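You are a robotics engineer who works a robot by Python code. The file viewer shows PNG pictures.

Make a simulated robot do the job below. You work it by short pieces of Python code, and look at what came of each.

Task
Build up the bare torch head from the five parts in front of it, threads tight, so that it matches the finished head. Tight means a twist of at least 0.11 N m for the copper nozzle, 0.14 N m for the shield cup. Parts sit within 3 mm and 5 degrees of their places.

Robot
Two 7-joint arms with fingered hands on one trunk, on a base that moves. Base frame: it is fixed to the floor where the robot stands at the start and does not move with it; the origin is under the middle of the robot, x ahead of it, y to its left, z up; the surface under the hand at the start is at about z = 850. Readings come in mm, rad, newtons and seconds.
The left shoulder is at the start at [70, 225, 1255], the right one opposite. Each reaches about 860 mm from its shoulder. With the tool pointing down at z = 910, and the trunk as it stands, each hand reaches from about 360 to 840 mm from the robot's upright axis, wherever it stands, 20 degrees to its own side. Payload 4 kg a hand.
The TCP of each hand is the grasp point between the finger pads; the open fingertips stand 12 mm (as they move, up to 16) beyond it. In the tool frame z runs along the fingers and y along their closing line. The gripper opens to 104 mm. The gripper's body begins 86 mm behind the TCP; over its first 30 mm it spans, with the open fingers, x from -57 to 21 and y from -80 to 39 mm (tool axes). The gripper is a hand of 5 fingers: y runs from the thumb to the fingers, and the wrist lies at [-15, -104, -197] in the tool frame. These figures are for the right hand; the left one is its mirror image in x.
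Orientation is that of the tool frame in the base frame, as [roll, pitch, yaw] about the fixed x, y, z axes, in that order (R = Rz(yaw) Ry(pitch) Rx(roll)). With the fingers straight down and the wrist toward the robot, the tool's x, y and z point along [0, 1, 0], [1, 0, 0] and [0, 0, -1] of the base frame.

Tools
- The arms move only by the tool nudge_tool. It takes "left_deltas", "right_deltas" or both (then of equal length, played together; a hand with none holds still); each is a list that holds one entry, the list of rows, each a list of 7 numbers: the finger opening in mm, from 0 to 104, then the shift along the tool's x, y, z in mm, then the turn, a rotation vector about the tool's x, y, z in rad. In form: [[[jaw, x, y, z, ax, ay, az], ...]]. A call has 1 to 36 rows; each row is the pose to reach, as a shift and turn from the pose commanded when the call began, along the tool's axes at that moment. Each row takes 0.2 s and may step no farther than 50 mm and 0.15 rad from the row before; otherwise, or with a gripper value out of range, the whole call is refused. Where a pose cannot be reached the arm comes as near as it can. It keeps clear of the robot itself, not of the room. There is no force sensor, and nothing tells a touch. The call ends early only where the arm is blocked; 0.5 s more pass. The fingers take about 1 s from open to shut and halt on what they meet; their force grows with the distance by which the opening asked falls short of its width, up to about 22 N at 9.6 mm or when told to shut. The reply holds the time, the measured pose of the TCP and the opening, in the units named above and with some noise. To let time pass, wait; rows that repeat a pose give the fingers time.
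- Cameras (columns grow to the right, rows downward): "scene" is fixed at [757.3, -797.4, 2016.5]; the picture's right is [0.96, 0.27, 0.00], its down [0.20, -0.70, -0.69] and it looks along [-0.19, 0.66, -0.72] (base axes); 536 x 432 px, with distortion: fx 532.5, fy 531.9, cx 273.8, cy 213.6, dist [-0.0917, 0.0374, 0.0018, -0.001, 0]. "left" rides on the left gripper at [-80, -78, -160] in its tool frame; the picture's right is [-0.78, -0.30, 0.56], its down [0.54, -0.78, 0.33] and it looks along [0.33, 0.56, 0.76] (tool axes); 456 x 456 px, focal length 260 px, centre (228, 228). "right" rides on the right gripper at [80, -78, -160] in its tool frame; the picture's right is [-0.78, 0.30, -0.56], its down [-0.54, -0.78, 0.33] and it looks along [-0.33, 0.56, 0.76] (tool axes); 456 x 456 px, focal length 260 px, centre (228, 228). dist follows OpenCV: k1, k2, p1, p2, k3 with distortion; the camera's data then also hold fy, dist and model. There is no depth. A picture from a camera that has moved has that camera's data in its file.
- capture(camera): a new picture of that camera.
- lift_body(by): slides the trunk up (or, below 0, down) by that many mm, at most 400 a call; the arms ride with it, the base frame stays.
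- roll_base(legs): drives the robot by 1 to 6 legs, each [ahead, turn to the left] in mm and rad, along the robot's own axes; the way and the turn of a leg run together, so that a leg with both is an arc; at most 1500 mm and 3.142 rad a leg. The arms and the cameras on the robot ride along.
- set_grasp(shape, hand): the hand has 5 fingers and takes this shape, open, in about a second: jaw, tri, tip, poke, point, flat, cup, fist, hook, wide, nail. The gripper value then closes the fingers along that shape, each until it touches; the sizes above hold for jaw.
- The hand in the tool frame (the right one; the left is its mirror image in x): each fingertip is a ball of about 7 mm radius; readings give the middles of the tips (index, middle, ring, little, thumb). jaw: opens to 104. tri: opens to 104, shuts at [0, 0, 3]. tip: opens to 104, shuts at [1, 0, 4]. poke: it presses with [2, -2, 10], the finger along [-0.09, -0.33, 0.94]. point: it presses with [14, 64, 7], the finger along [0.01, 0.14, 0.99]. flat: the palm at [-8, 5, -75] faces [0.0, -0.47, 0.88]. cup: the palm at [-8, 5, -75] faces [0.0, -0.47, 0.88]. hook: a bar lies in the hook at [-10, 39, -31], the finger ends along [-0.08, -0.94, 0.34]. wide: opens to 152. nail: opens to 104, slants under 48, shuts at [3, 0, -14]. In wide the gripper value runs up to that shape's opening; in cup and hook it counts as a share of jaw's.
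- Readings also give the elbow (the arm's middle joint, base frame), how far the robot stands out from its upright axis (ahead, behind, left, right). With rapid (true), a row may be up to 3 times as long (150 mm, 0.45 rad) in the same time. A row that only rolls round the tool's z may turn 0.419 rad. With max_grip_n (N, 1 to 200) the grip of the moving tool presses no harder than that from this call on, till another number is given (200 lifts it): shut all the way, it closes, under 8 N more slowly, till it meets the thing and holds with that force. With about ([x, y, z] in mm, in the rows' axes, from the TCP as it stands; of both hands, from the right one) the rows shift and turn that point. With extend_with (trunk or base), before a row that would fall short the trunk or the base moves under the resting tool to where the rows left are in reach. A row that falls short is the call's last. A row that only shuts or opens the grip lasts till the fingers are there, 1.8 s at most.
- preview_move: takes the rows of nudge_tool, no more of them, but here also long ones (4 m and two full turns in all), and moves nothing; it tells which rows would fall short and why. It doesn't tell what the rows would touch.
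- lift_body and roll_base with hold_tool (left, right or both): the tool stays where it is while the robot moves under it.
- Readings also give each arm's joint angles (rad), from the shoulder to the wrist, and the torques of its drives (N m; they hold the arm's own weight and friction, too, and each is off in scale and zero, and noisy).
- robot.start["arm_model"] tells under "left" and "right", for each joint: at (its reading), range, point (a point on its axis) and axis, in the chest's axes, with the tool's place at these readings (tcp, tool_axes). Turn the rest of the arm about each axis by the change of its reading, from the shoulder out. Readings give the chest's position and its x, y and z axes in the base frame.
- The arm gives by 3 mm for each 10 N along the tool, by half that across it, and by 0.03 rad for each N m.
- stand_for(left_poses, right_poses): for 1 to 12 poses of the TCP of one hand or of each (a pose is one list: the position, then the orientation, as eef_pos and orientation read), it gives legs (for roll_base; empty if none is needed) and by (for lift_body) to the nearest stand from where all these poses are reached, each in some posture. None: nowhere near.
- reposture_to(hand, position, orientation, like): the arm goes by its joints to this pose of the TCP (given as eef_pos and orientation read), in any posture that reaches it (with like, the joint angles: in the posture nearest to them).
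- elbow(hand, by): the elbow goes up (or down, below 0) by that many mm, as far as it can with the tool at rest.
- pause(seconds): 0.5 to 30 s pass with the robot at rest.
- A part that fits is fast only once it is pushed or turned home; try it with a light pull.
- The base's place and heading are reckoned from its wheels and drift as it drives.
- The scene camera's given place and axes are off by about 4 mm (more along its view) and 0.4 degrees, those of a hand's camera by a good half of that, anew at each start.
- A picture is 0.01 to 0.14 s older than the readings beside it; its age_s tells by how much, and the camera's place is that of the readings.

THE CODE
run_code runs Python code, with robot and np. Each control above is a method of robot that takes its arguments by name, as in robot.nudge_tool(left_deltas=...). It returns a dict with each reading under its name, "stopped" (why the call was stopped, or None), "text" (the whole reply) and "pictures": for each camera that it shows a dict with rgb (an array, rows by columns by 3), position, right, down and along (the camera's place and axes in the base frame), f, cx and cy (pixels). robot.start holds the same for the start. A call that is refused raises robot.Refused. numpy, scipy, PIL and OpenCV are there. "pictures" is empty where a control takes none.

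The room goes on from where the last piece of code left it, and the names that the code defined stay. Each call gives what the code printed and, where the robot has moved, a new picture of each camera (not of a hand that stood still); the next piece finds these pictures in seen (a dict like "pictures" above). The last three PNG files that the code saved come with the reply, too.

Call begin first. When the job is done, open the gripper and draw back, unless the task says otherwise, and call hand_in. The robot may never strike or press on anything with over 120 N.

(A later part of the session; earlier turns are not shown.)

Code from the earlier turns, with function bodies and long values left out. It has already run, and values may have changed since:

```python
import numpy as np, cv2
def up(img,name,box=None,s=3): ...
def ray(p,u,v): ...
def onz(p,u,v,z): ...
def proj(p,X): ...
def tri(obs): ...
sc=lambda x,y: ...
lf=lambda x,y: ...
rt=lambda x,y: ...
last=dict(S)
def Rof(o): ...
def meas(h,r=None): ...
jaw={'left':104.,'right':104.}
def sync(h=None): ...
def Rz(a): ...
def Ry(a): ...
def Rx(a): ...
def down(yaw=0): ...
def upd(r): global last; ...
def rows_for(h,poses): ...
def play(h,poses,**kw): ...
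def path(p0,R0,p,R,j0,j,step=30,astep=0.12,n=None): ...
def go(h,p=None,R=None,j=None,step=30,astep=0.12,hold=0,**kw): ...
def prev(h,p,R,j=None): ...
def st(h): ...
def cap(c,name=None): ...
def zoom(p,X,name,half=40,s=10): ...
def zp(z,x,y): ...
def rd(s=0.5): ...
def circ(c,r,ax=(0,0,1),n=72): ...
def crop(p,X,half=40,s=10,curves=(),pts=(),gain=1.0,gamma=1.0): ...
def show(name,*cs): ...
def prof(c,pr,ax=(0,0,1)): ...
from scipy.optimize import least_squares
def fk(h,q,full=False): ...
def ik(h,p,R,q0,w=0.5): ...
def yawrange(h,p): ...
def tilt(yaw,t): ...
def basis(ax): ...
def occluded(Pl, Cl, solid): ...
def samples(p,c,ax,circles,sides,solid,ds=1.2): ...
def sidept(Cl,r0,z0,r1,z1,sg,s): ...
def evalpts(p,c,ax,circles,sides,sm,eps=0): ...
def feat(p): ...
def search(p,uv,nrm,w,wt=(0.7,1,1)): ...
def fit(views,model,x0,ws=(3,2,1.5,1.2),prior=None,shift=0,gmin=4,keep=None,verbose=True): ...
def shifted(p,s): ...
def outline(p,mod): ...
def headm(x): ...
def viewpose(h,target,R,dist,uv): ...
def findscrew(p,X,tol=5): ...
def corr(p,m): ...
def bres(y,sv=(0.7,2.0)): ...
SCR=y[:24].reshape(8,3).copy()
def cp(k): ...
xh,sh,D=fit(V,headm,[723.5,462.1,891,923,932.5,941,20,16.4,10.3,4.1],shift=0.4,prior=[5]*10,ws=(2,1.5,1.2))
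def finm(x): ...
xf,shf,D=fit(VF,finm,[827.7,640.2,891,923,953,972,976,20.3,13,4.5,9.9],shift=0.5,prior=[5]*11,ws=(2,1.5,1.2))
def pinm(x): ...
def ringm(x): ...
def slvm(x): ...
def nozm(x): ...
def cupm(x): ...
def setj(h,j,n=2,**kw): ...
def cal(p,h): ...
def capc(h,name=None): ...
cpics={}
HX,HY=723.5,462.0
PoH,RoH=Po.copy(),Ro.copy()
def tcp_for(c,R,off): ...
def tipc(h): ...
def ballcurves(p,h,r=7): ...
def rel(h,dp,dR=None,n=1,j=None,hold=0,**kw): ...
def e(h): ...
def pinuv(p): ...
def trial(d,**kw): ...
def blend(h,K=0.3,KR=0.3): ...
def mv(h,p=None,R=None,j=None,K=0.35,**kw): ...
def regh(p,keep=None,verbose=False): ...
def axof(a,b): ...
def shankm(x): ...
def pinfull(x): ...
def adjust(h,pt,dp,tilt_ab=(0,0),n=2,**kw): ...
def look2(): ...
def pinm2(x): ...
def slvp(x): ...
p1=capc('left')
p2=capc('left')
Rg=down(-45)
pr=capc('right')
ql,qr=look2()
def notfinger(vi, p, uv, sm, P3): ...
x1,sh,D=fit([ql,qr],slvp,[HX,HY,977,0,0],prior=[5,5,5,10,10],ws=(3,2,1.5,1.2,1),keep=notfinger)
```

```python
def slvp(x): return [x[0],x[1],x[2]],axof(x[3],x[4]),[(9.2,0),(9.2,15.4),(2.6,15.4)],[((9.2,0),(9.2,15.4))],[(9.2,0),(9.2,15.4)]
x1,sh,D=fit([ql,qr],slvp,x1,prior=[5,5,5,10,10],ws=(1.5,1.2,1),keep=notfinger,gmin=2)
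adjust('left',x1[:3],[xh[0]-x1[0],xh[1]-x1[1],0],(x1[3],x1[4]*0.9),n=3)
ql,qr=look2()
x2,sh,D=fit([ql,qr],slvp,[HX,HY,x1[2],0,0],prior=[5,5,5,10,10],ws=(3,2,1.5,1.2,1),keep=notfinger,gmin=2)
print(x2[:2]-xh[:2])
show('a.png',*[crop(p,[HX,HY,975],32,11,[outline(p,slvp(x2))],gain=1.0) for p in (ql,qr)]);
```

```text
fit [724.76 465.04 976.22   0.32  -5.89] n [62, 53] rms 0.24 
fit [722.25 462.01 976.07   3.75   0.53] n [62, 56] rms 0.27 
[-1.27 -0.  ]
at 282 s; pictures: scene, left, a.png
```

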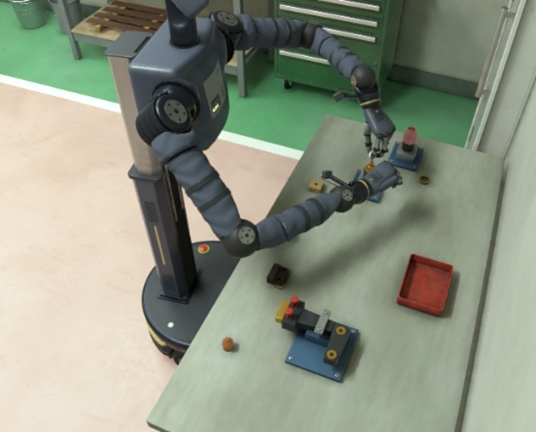

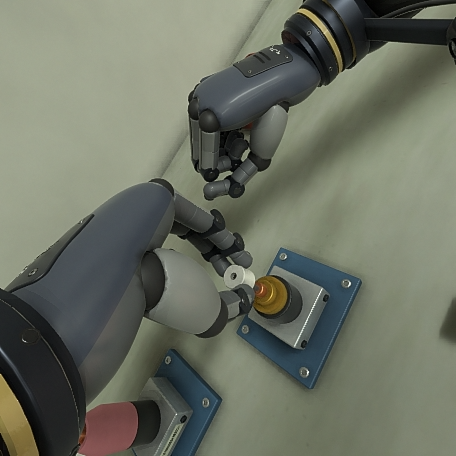

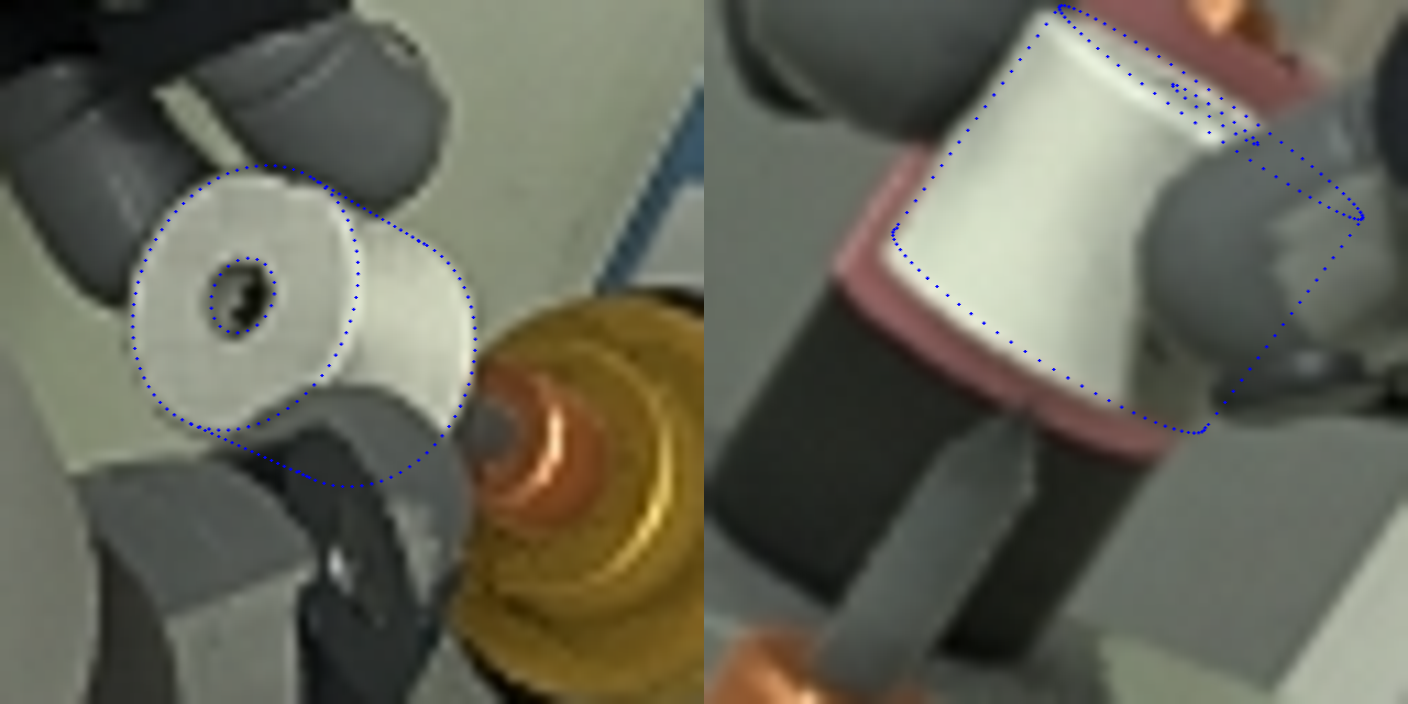

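```python
def fingerfree(p,P3,h='left',extra=1.3):
    ok=np.ones(len(P3),bool)
    pm,Rm=meas(h);T=np.array(last[h+'_fingertips'])
    d=P3-p['position'];L=np.linalg.norm(d,axis=1);d=d/L[:,None]
    for i,dv in ((0,(0,0.5,-0.87)),(1,(0,0.5,-0.87)),(4,(0,-0.45,-0.9))):
        for s_ in (0,5,10,15,20,25,30,36,42,50,58):
            c=pm+Rm@(T[i]+[0,-1.3,0.5]+np.array(dv)*s_)
            t=(c-p['position'])@d.T
            dist=np.linalg.norm(p['position']+d*t[:,None]-c,axis=1)
            ok&=~((dist<(8.2 if i==4 else 7)+extra+(2 if s_>10 else 0)+(8 if(i==4 and s_>35) else 0))&(t<L+2))
    return ok
def notfinger(vi,p,uv,sm,P3): return fingerfree(p,P3)
def hidden_by(p,P3,mod):
    c,ax,ci,si,so=mod;a,b,ax=basis(ax);B=np.stack([a,b,ax],1);c=np.array(c,float)
    pts=np.concatenate([circ(c+ax*z,r+0.8,ax,24) for r,z in so])
    hull=cv2.convexHull(proj(p,pts).astype(np.float32))
    uv=np.atleast_2d(proj(p,P3))
    return np.array([cv2.pointPolygonTest(hull,(float(u),float(v)),False)>=0 for u,v in uv])
def reg6(p,mods,occl=(),verbose=False,ws=(3.5,2,1.3)):
    m=np.zeros(6)
    for w in ws:
        q=corr(p,m);E=[]
        for mi,mod in enumerate(mods):
            c,ax,ci,si,so=mod;c=np.array(c,float)
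            if (c+[0,0,so[0][1]]-q['position'])@q['along']<60: continue
            sm=samples(q,c,ax,ci,si,so,1.5);P3=evalpts(q,c,ax,ci,si,sm);uv=proj(q,P3)
            t=proj(q,evalpts(q,c,ax,ci,si,sm,1e-3))-uv;t/=np.linalg.norm(t,axis=1)[:,None]+1e-12;nr=np.stack([-t[:,1],t[:,0]],1)
            off,g,ok=search(q,uv,nr,w);ok&=(g>5)&fingerfree(q,P3)
            for o in occl: ok&=~hidden_by(q,P3,o)
            if mi>0 and np.linalg.norm(c[:2]-xh[:2])>50: ok&=~hidden_by(q,P3,mods[0])
            E.append((P3[ok],(uv+nr*off[:,None])[ok],nr[ok],np.clip(g[ok]/15,.2,1)))
        P3,ee,nr,wt=[np.concatenate([x[i] for x in E]) for i in range(4)]
        sc=[(X,findscrew(q,X,max(w,2))) for X in SCR];sc=[(X,c) for X,c in sc if c is not None]
        def f(m):
            q=corr(p,m);d=((proj(q,P3)-ee)*nr).sum(1);s_=max(.3,w/4)
            r=[wt*np.sign(d)*s_*np.sqrt(np.log1p((d/s_)**2)),m[:3]*0.6/1.0,m[3:]*0.6/3]
            for X,c in sc:
                d=proj(q,X)-c; r.append(3*np.sign(d)*s_*np.sqrt(np.log1p((d/s_)**2)))
            return np.concatenate(r)
        s=least_squares(f,m,max_nfev=12);m=s.x
    if verbose: print('reg',m,'edges',[len(x[0]) for x in E],'screws',len(sc),'rms %.2f'%np.sqrt(np.mean(s.fun**2)))
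    return corr(p,m)
pl=capc('left');pr=capc('right')
MODS=[headm(xh),finm(xf)]
oc=[slvp(x2),pinm2([xh[0],xh[1],942.2,0,0])]
ql=reg6(pl,MODS,oc,True);qr=reg6(pr,MODS,oc,True)
x2,sh,D=fit([ql,qr],slvp,[HX,HY,x1[2],0,0],prior=[5,5,5,10,10],ws=(3,2,1.5,1.2,1),keep=notfinger,gmin=2)
print(x2[:2]-xh[:2])
show('a.png',*[crop(p,[HX,HY,965],44,8,[outline(p,slvp(x2)),outline(p,oc[1]),outline(p,MODS[0]),outline(p,MODS[1])],gain=1.0) for p in (ql,qr)]);
```

```text
reg [ 1.77 -0.73  0.3   0.38  0.73  0.98] edges [235, 209] screws 5 rms 0.22
reg [-0.62  0.05 -1.19  2.82  1.17  0.48] edges [215, 188] screws 1 rms 0.23
fit [722.06 461.82 976.28   0.21  -0.15] n [48, 56] rms 0.24 
[-1.47 -0.19]
at 282 s; pictures: a.png
```

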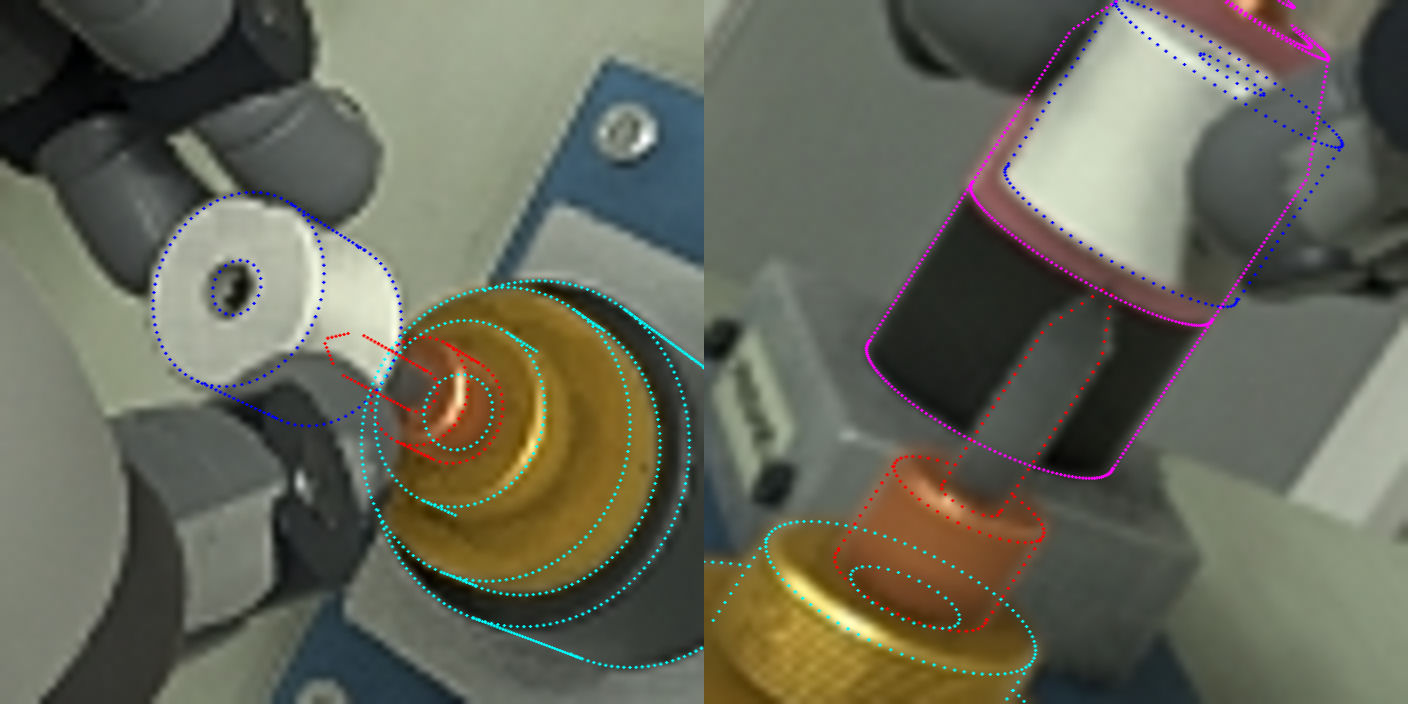

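```python
def look6(occl):
    rd(); pl=capc('left');pr=capc('right')
    return reg6(pl,MODS,occl),reg6(pr,MODS,occl)
PINM=pinm2([xh[0],xh[1],942.2,0,0])
rel('left',[1.3,0.15,-11],n=4)
x0=[HX,HY,965.3,0,0]
ql,qr=look6([slvp(x0),PINM])
x2,sh,D=fit([ql,qr],slvp,x0,prior=[5,5,5,10,10],ws=(3,2,1.5,1.2,1),keep=notfinger,gmin=2)
print(x2[:2]-xh[:2])
show('a.png',*[crop(p,[HX,HY,962],36,10,[outline(p,slvp(x2)),outline(p,PINM)],gain=1.0) for p in (ql,qr)]);
```

```text
fit [723.09 461.38 966.71   1.31  -1.6 ] n [46, 55] rms 0.25 
[-0.44 -0.63]
at 283 s; pictures: scene, left, a.png
```

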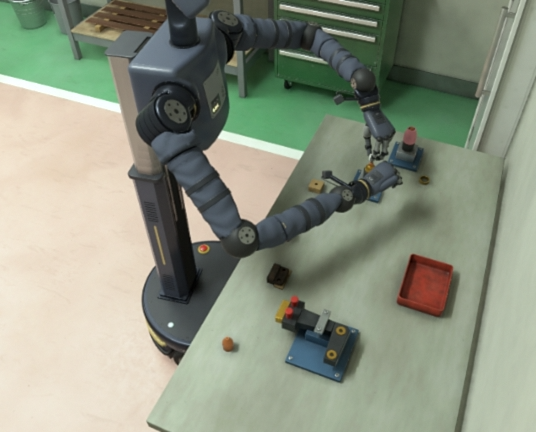

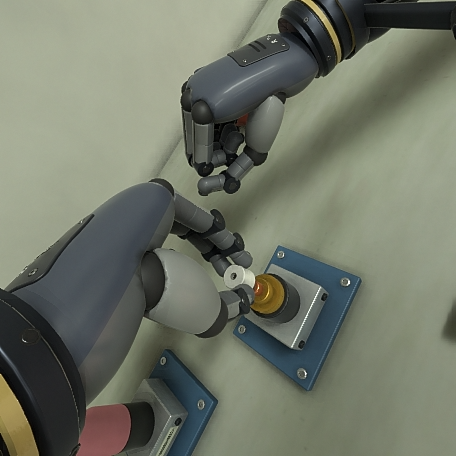

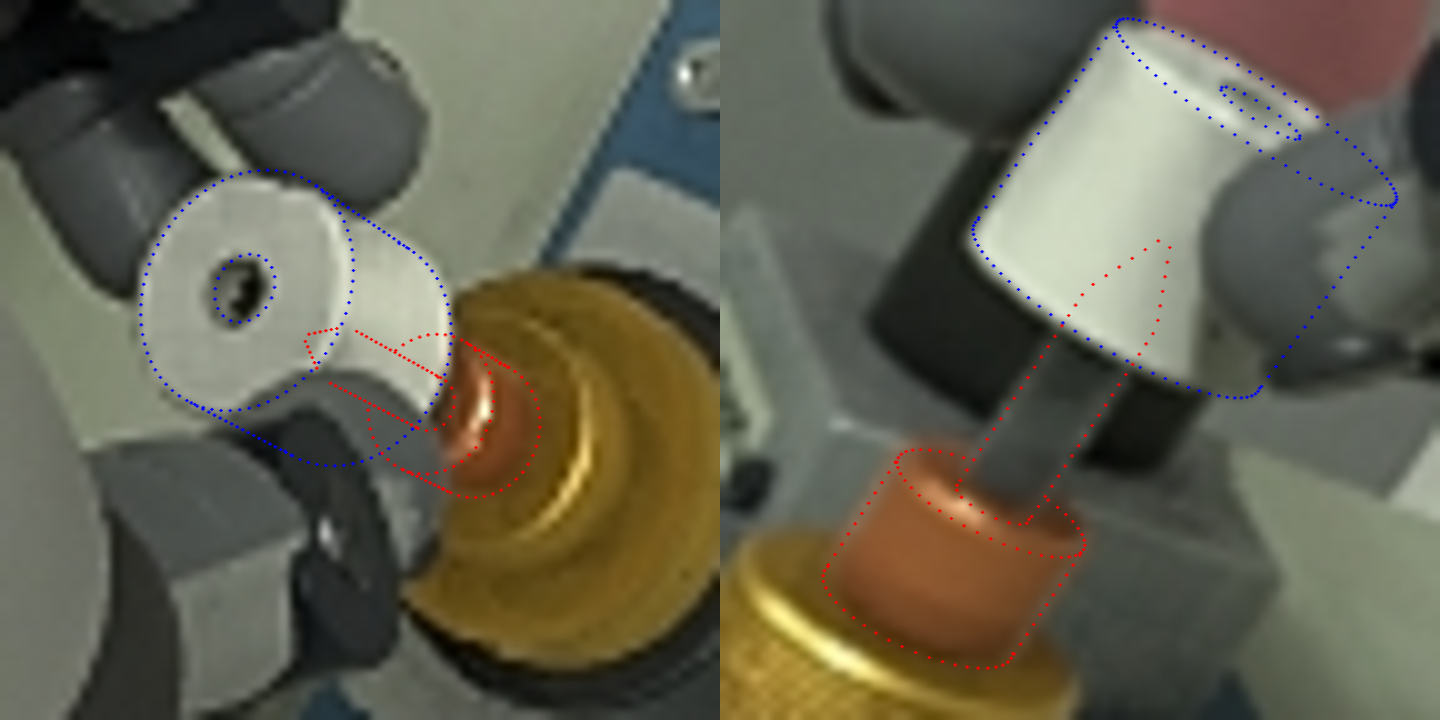

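```python
rel('left',[0.25,0.55,-13],n=7)
x0=[HX,HY,953.3,0,0]
ql,qr=look6([slvp(x0),PINM])
x2,sh,D=fit([ql,qr],slvp,x0,prior=[5,5,5,10,10],ws=(3,2,1.5,1.2,1),keep=notfinger,gmin=2)
print(x2[:2]-xh[:2],e('left'))
show('a.png',*[crop(p,[HX,HY,958],36,10,[outline(p,slvp(x2)),outline(p,PINM)],gain=1.0) for p in (ql,qr)]);
```

```text
fit [723.68 461.14 952.98   0.1    3.5 ] n [53, 50] rms 0.24 
[ 0.15 -0.87] [-1.4  -0.68 -1.29  0.02  0.03  0.03]
at 285 s; pictures: scene, left, a.png
```

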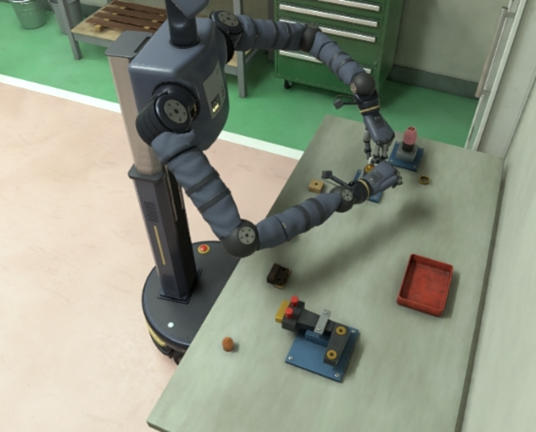

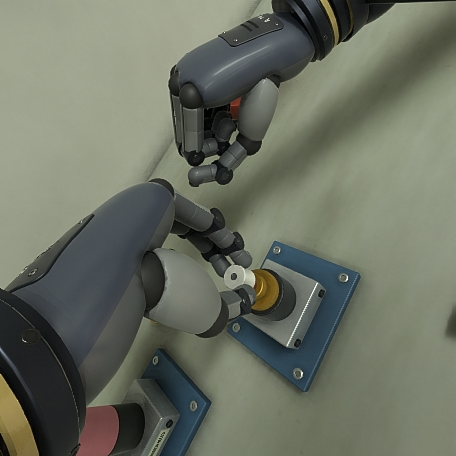

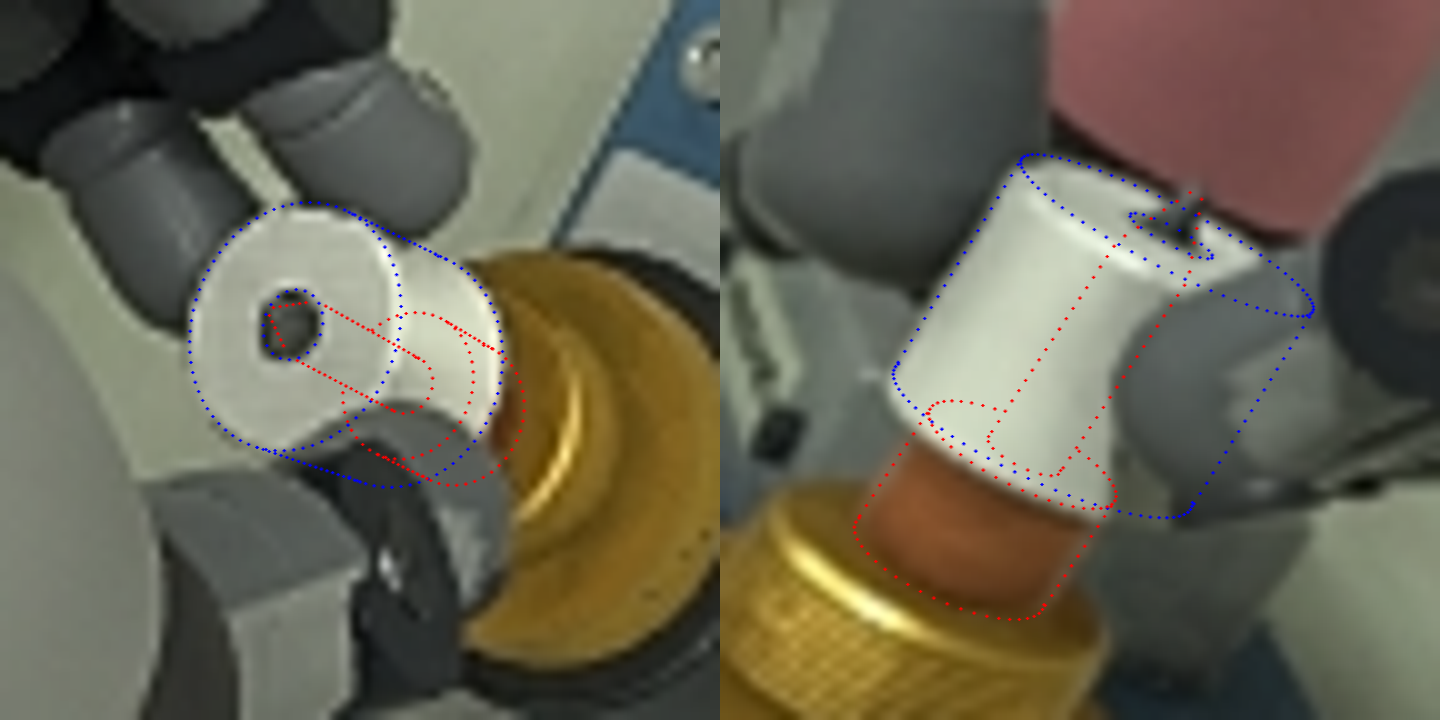

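```python
rel('left',[0,0.2,-5],n=4); rd(); print(e('left'),last['left_fingertips']); pr0=capc('right')
rel('left',[0,0,-5.5],n=4)
x0=[HX,HY,942,0,0]
ql,qr=look6([slvp(x0),PINM]); print(e('left'),last['left_fingertips'])
show('a.png',crop(pr0,[HX,HY,955],32,8),*[crop(p,[HX,HY,955],32,8,[outline(p,slvp(x0))],gain=1.0) for p in (ql,qr)]);
```

```text
[-1.2  -1.58  1.01  0.1   0.12  0.02] [[-8.1, 9.7, 4.1], [9.0, 10.6, 3.8], [25.1, -3.5, -65.2], [36.8, -5.9, -69.4], [0.3, -16.0, 2.4]]
[-1.1  -1.58  0.01  0.02  0.03  0.03] [[-8.1, 9.7, 4.1], [9.0, 10.6, 3.8], [25.1, -3.5, -65.2], [36.8, -5.9, -69.4], [0.3, -16.0, 2.4]]
at 289 s; pictures: scene, left, a.png
```

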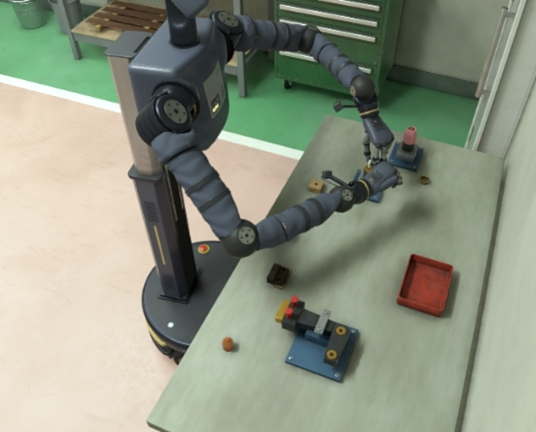

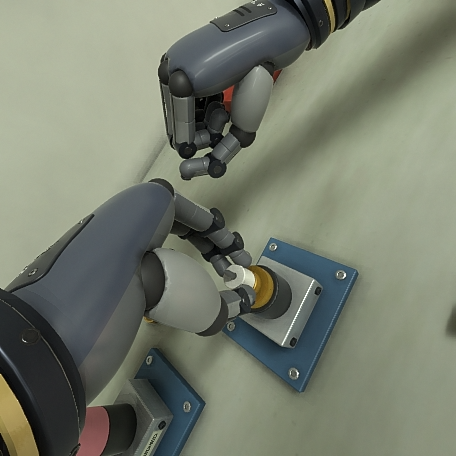

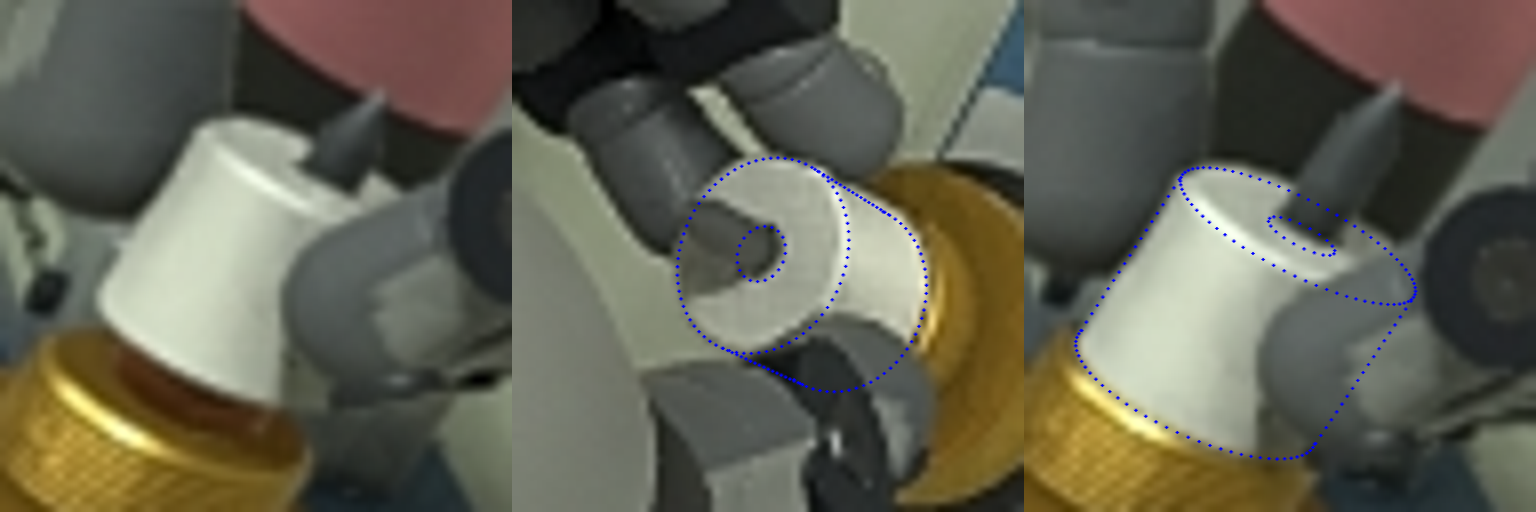

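```python
rel('left',[0,0,-1.6],n=2,hold=1); print(e('left'))
setj('left',36,3)
rel('left',[0,0,50],n=6); blend('left')
ql,qr=look6([slvp(x0),PINM])
x2,sh,D=fit([ql,qr],slvp,x0,prior=[5,5,5,10,10],ws=(2,1.5,1.2,1),keep=notfinger,gmin=2)
cpics['slv_done_l'],cpics['slv_done_r']=ql,qr
show('a.png',*[crop(p,[HX,HY,952],34,10,[outline(p,slvp(x2))],gain=1.0) for p in (ql,qr)]);
```

```text
[-0.3  -0.48  1.11  0.02  0.03  0.09]
fit [723.64 461.91 942.32  -1.6   -2.71] n [96, 109] rms 0.26
at 294 s; pictures: scene, left, a.png
```

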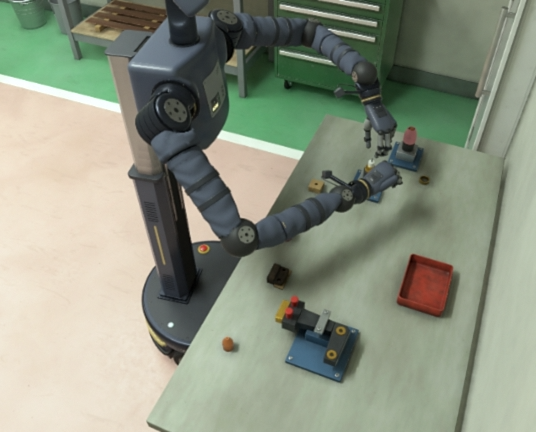

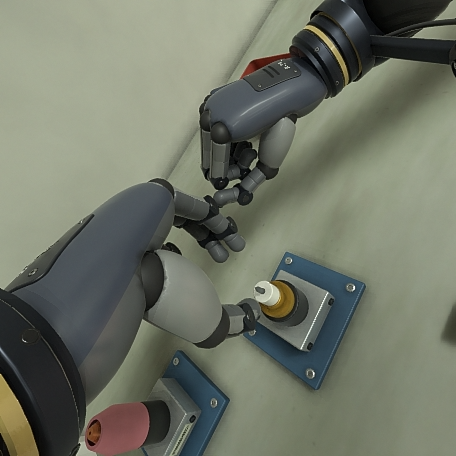

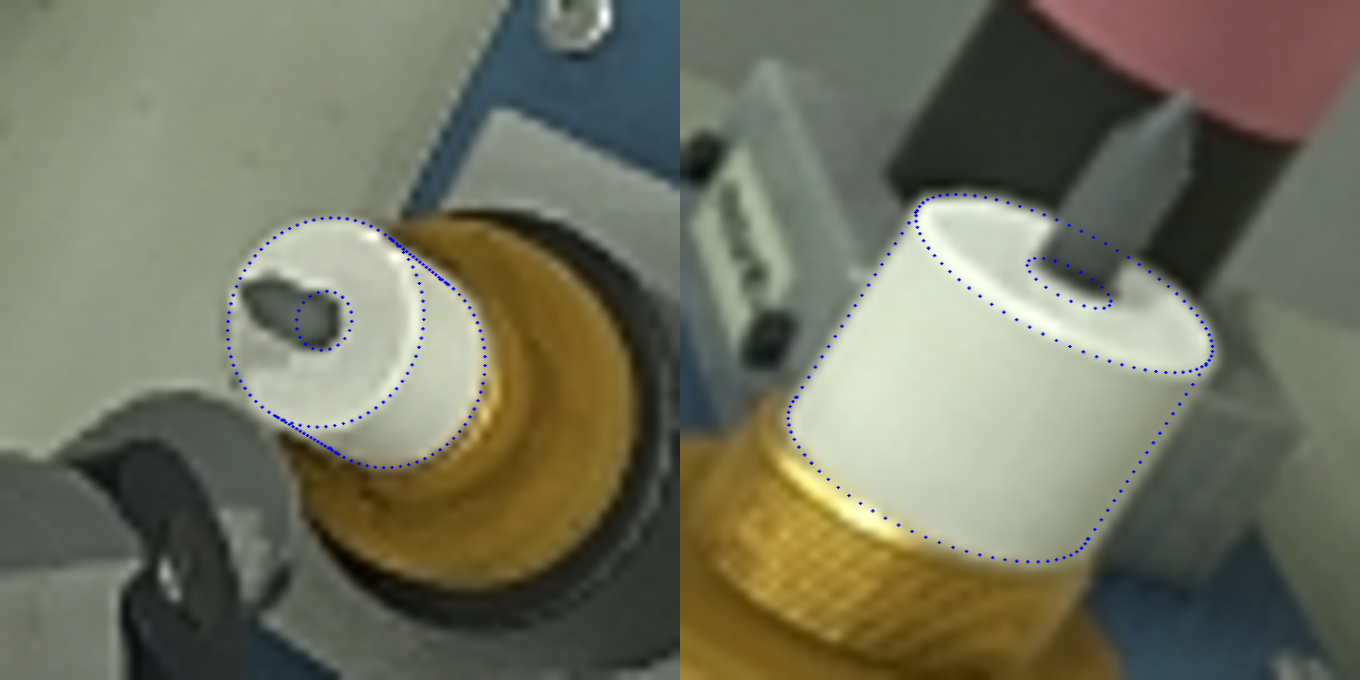

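```python
mv('left',[HX-20,HY+100,1100],down(-45))
mv('right',PoH+[0,-60,80],tilt(45,35))
mv('right',[560,-150,1100],down(0))
upd(robot.set_grasp(shape='tri',hand='right')); jaw['right']=104
print(prev('right',[480,-195,868],down(-20)).split('\n')[0],prev('right',[480,-195,868],down(0)).split('\n')[0],prev('right',[480,-195,868],down(-40)).split('\n')[0])
mv('right',[470,-250,960],down(-20),j=50); rd(); capc('right','n1'); print(e('right'),last['right_joint angles'])
mv('right',[440,-230,930],down(-20)); rd(); capc('right','n2'); print(e('right'),last['right_joint angles'])
VN=[cpics['n1'],cpics['n2']]
zn=show('a.png',*[crop(p,[478,-195,870],40,8) for p in VN])
```

```text
every row is in reach every row is in reach every row is in reach
[ 0.09 -0.78  0.94 -0.16 -0.12  0.16] [1.826, 2.236, -2.025, 2.005, 1.145, -0.778, 0.283]
[0.62 0.16 1.8  0.17 0.03 0.09] [1.801, 2.321, -2.1, 2.072, 1.07, -0.714, 0.305]
at 306 s; pictures: scene, right, left, a.png
```

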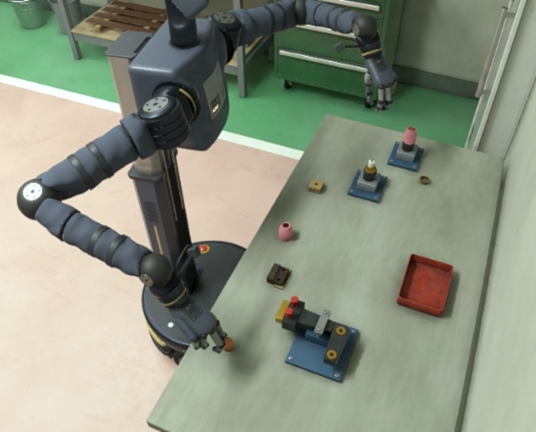

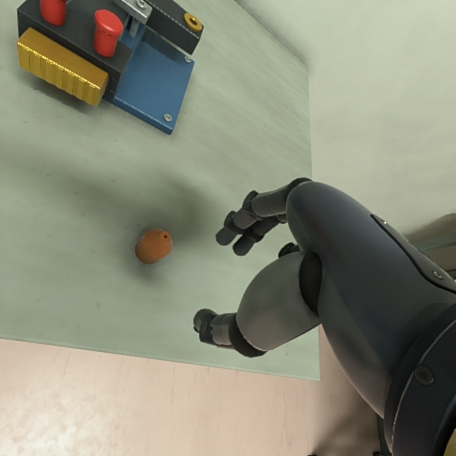

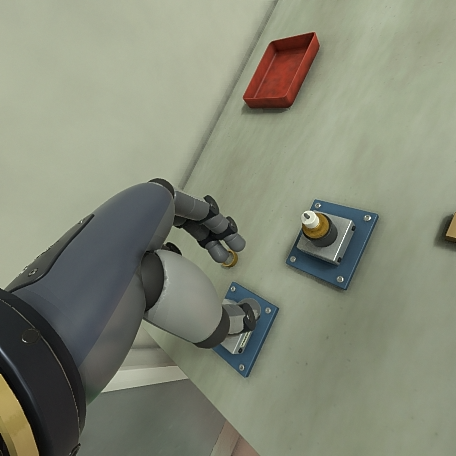

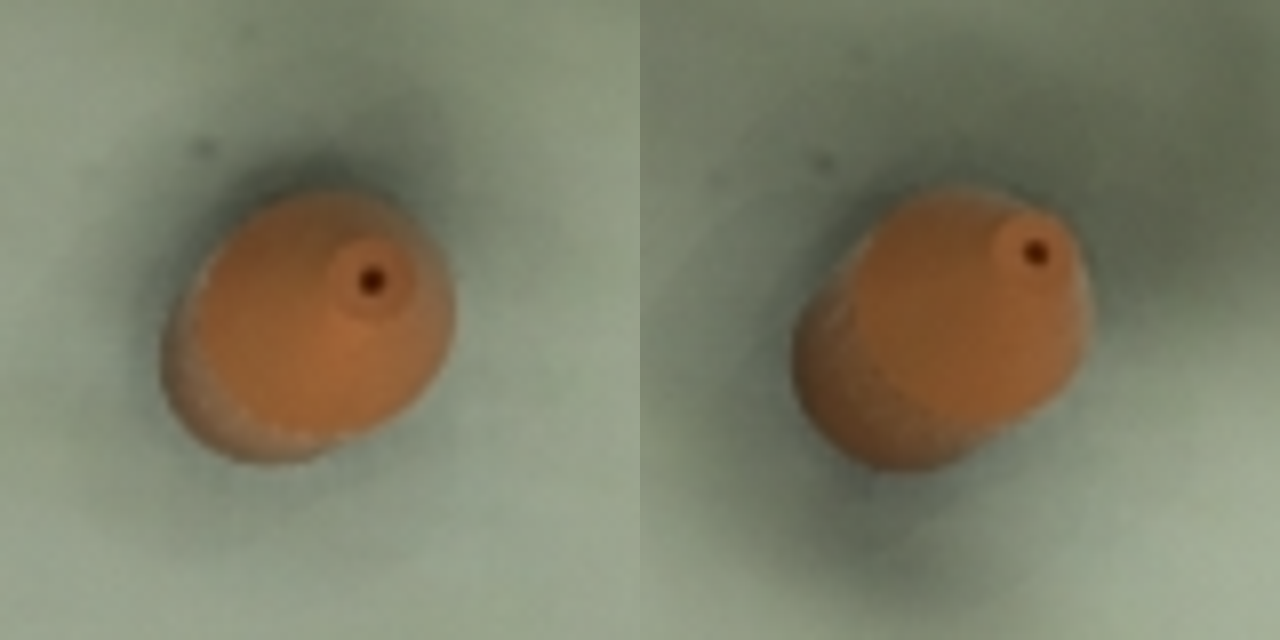

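```python
def nozp(x):
    Ro,h1,h2,Rt=13.25,24,42.5,4.45
    return [x[0],x[1],x[2]],axof(x[3],x[4]),[(Ro,0),(Ro,h1),(Rt,h2),(1.4,h2)],[((Ro,0),(Ro,h1)),((Ro,h1),(Rt,h2))],[(Ro,0),(Ro,h1),(Rt,h2)]
X=onz(*zp(zn[1],1036-640,252),892.3);print(X)
xN,sh,D=fit(VN,nozp,[X[0],X[1],849.8,0,0],shift=0.7,prior=[3,3,.5,.1,.1],ws=(2.5,1.5,1.2,1))
Rg=down(-20)
Pg=tcp_for([xN[0],xN[1],865],Rg,[0,0.5,4]);print(Pg)
mv('right',[Pg[0],Pg[1],925],Rg,j=48); rd(); p1=capc('right'); print(e('right'))
x1,sh,D=fit([p1],nozp,xN,prior=[3,3,.1,.1,.1],ws=(3,1.5,1.2,1),keep=lambda vi,p,uv,sm,P3:fingerfree(p,P3,'right'))
if np.hypot(*(x1[:2]-xN[:2]))<2.5:
    mv('right',[Pg[0],Pg[1],890],Rg,step=10); print(e('right'))
    mv('right',Pg,Rg,step=6); print(e('right')); rd()
p2=capc('right')
x2,sh,D=fit([p2],nozp,xN,prior=[3,3,.1,.1,.1],ws=(3,1.5,1.2,1),keep=lambda vi,p,uv,sm,P3:fingerfree(p,P3,'right'))
pm,Rm=meas('right'); print('in tool',Rm.T@(x2[:3]-pm),last['right_fingertips'])
show('a.png',crop(p1,x1[:3]+[0,0,15],45,7,[outline(p1,nozp(x1))]),crop(p2,x2[:3]+[0,0,15],45,7,[outline(p2,nozp(x2))]+ballcurves(p2,'right')));
```

```text
[ 479.1  -194.51  892.3 ]
fit [ 478.76 -194.86  849.63    0.01   -0.03] n [167, 184] rms 0.13 ('shifts', [[0.09, 0.23], [-0.45, -0.27]])
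[ 478.29 -194.68  869.  ]
[ 0.45 -0.35  1.4   0.16  0.   -0.07]
fit [ 477.44 -195.72  849.64   -0.02    0.02] n [182] rms 0.13 
[-0.64  0.7  -1.56  0.13  0.02  0.05]
[ 0.59  0.38 -0.85 -0.08  0.   -0.14]
fit [ 478.64 -195.33  849.65   -0.      0.02] n [175] rms 0.14 
in tool [-1.19 -0.05 17.95] [[8.7, 30.6, 4.3], [-9.1, 31.1, 3.8], [-25.4, -7.9, -54.9], [-37.4, -8.4, -60.9], [-0.6, -31.6, 2.9]]
at 310 s; pictures: scene, right, a.png
```

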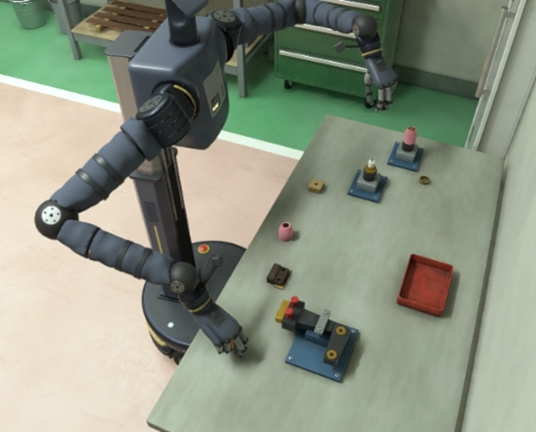

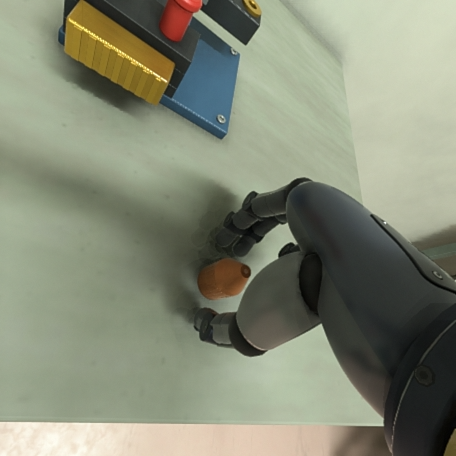

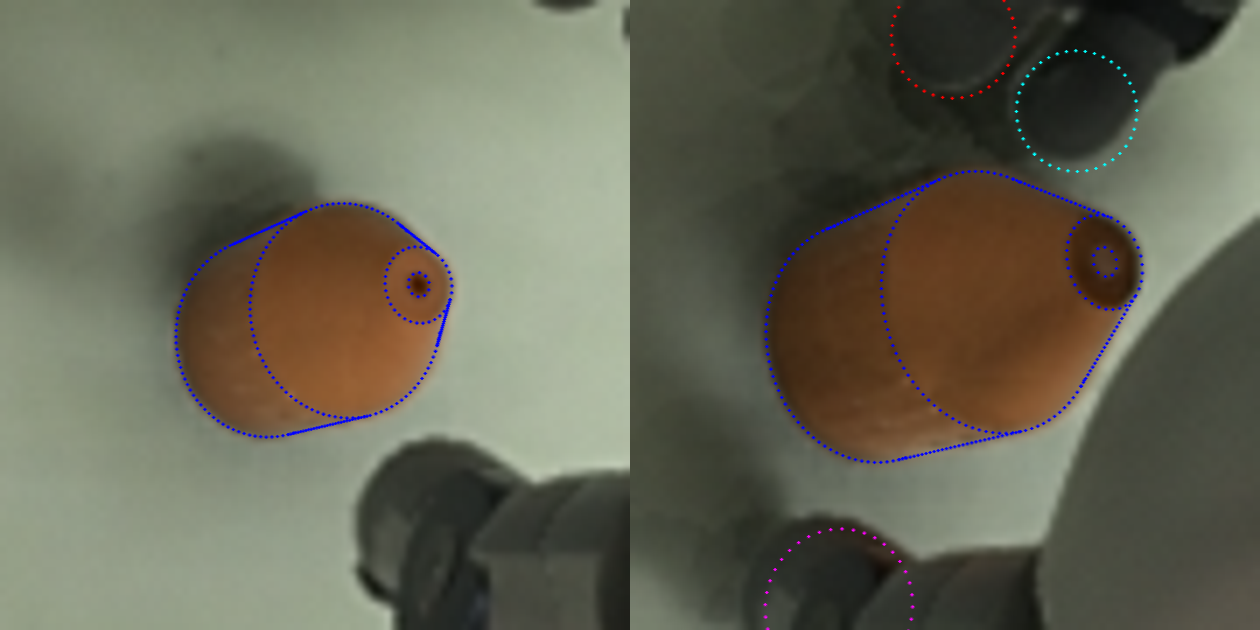

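```python
setj('right',0,1,max_grip_n=8); rd(); print(last['right_opening'],last['right_fingertips'])
p1=capc('right'); z_pick=meas('right')[0][2]
rel('right',[0,0,40],n=6); rd(); print(last['right_opening'],last['right_fingertips'])
p2=capc('right'); pm,Rm=meas('right')
kr=lambda vi,p,uv,sm,P3:fingerfree(p,P3,'right')
x2,sh,D=fit([p2],nozp,[*(pm+Rm@[-1,0,18.3]),0,0],prior=[3,3,.3,5,5],ws=(3,1.5,1.2,1),keep=kr); print(Rm.T@(x2[:3]-pm))
show('a.png',crop(p1,(222,278),42,8,gain=1.5),crop(p2,(222,278),42,8,[outline(p2,nozp(x2))],gain=1.5));
```

```text
17.9 [[7.8, 15.1, 4.3], [-9.0, 17.1, 3.5], [-24.5, -8.1, -61.0], [-35.4, -8.0, -66.2], [0.2, -19.0, 3.5]]
19.0 [[7.8, 15.1, 4.3], [-7.6, 17.0, 3.7], [-25.2, -3.6, -65.7], [-36.9, -5.7, -70.0], [0.2, -19.0, 3.5]]
fit [ 479.12 -196.34  891.56   -0.      0.8 ] n [105] rms 0.15 
[-0.98 -0.14 18.14]
at 315 s; pictures: scene, right, a.png
```

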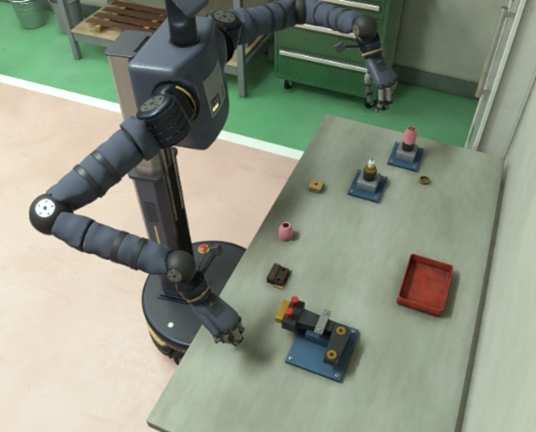

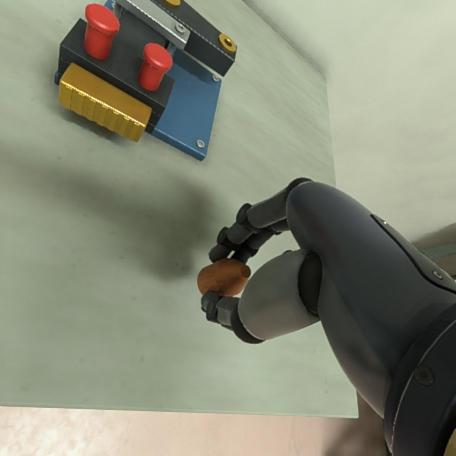

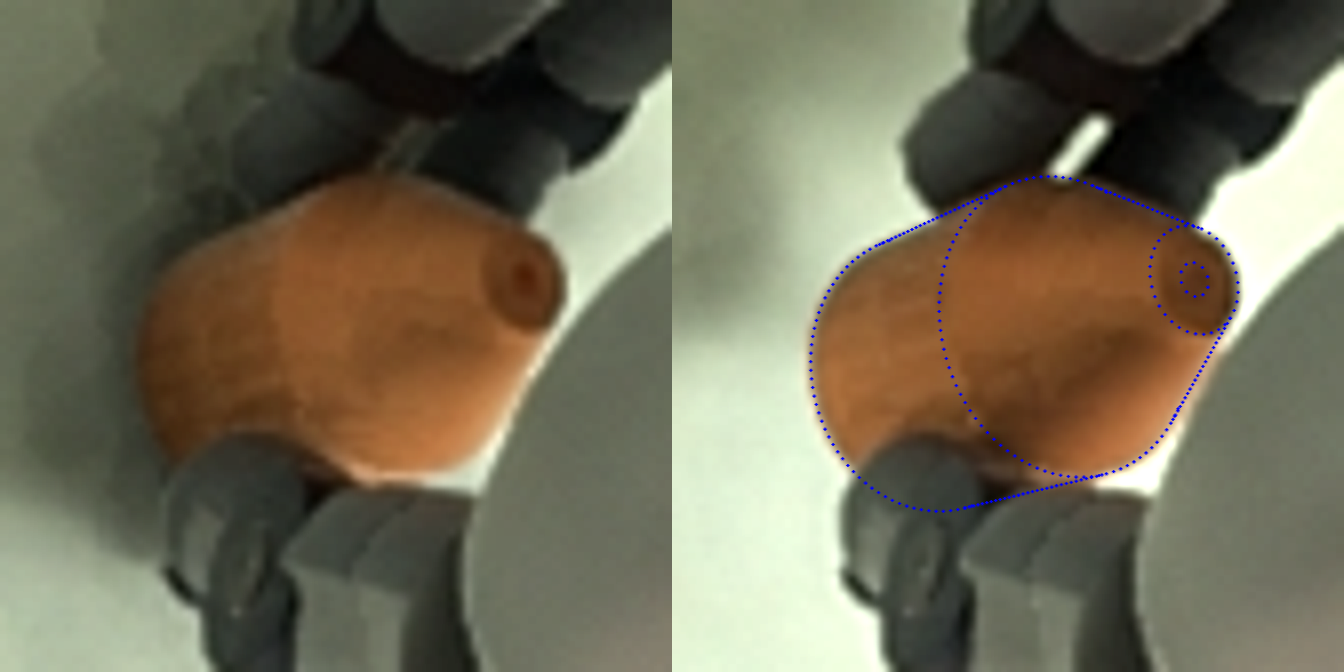

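```python
mv('right',[480,-190,1050],Rg,step=25)
mv('right',[600,50,1050],down(20),step=25)
Rp=down(30)
mv('right',[690,270,1000],Rp,step=25); print(e('right'))
mv('right',[690,270,900],Rp,step=20); print(e('right'))
mv('right',[690,270,874],Rp,step=8); print(e('right')); rd()
p2=capc('right'); pm,Rm=meas('right')
x2,sh,D=fit([p2],nozp,[*(pm+Rm@[-1,0,18.3]),0,0],prior=[3,3,.3,5,5],ws=(3,1.5,1.2,1),keep=kr); print(Rm.T@(x2[:3]-pm))
```

```text
[-1.62  0.   -0.26 -0.22 -0.06  0.02]
[ 1.75 -0.39  0.13 -0.16 -0.02  0.02]
[-0.26 -0.65  0.52  0.09  0.08  0.06]
fit [690.14 270.07 856.5    0.06  -0.33] n [114] rms 0.11 
[ 0.41  1.13 18.41]
at 325 s; pictures: scene, right
```

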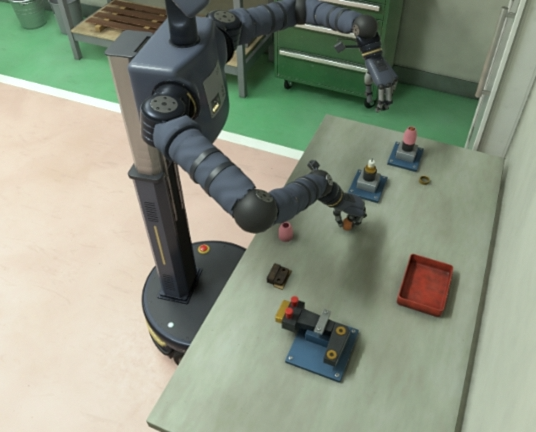

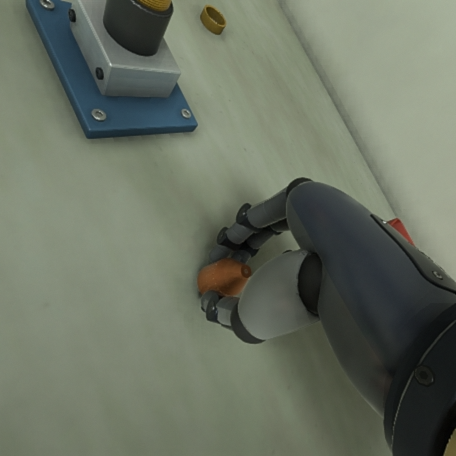

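```python
rel('right',[0,0,-7.2],n=4,hold=1); print(e('right'),meas('right')[0])
setj('right',50,3)
rel('right',[0,0,80],n=6); blend('right'); rd(); p2=capc('right')
xN,sh,D=fit([p2],nozp,[690,270,849.7,0,0],prior=[3,3,.1,.1,.1],ws=(3,1.5,1.2,1),keep=kr)
mv('right',[680,100,1080],down(20))
mv('right',[620,-50,1120],down(10))
upd(robot.set_grasp(shape='fist',hand='right'))
Rg=down(-45)
mv('left',[700,420,1080],Rg,j=48)
Pg=tcp_for([xN[0],xN[1],866],Rg,[-0.5,-0.3,4]);print(Pg)
mv('left',[Pg[0],Pg[1],1040],Rg)
mv('left',[Pg[0],Pg[1],925],Rg); rd(); p1=capc('left'); print(e('left'))
x1,sh,D=fit([p1],nozp,xN,prior=[3,3,.1,.1,.1],ws=(3,1.5,1.2,1),keep=notfinger)
show('a.png',crop(p1,x1[:3]+[0,0,15],45,7,[outline(p1,nozp(x1))]));
```

```text
[ 0.04 -0.35  1.02  0.15 -0.03  0.06] [689.9 269.3 868.1]
fit [690.11 268.95 849.68  -0.03   0.03] n [182] rms 0.12 
[690.67 269.09 870.  ]
[-0.15  0.32 -1.42  0.04 -0.01 -0.24]
fit [690.69 268.2  849.7    0.02   0.01] n [182] rms 0.14
at 340 s; pictures: scene, right, left, a.png
```

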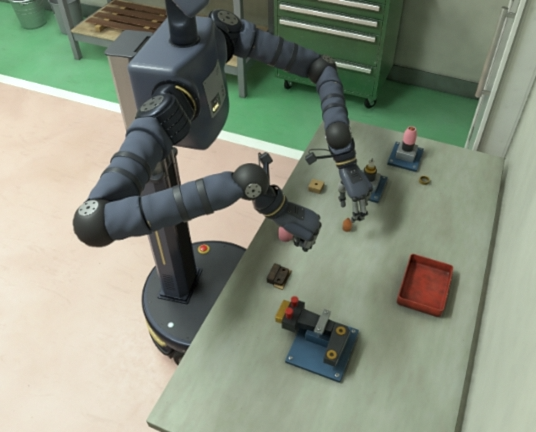

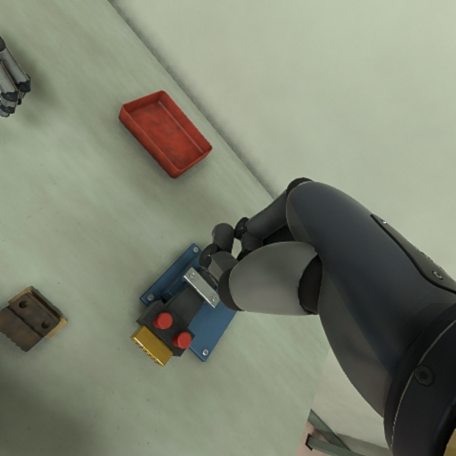

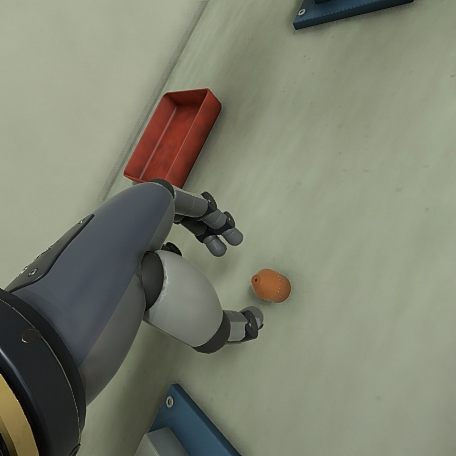

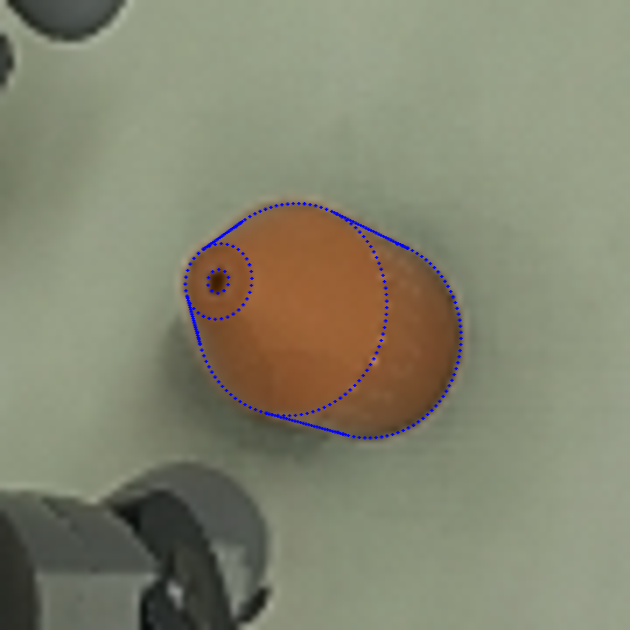

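```python
Pg=tcp_for([690.4,268.6,866],Rg,[-0.3,-0.3,4])
mv('left',[Pg[0],Pg[1],890],Rg,step=10); mv('left',Pg,Rg,step=6); print(e('left')); rd()
p2=capc('left'); pm,Rm=meas('left')
x2,sh,D=fit([p2],nozp,xN,prior=[3,3,.1,.1,.1],ws=(3,1.5,1.2,1),keep=notfinger); print('in tool',Rm.T@(x2[:3]-pm))
if np.hypot(*(Rm.T@(x2[:3]-pm))[:2])<3:
    setj('left',0,1,max_grip_n=10); rd(); print(last['left_opening'],last['left_fingertips'])
    rel('left',[0,0,40],n=6); rd(); print(last['left_opening'],last['left_fingertips'])
    p3=capc('left'); pm,Rm=meas('left')
    x3,sh,D=fit([p3],nozp,[*(pm+Rm@[0,0,20.3]),0,0],prior=[3,3,.3,5,5],ws=(3,1.5,1.2,1),keep=notfinger); print(Rm.T@(x3[:3]-pm))
    show('a.png',crop(p2,(234,278),42,8,[outline(p2,nozp(x2))],gain=1.2),crop(p3,(234,278),42,8,[outline(p3,nozp(x3))],gain=1.2));
```

```text
[ 0.05 -0.91  0.59  0.06 -0.09  0.1 ]
fit [688.55 268.05 849.67  -0.04  -0.07] n [170] rms 0.12 
in tool [-0.97 -1.99 21.33]
20.8 [[-9.3, 15.8, 3.2], [9.1, 15.2, 2.4], [24.2, -6.0, -64.4], [36.1, -6.5, -69.4], [0.0, -20.0, 3.5]]
19.7 [[-8.8, 14.9, 4.3], [9.1, 15.2, 2.4], [24.8, -4.7, -64.5], [36.6, -5.7, -69.4], [-0.3, -19.0, 2.9]]
fit [688.8  269.44 890.39  -1.21  -1.78] n [126] rms 0.16 
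[ 0.62 -2.09 20.11]
at 348 s; pictures: scene, left, a.png
```

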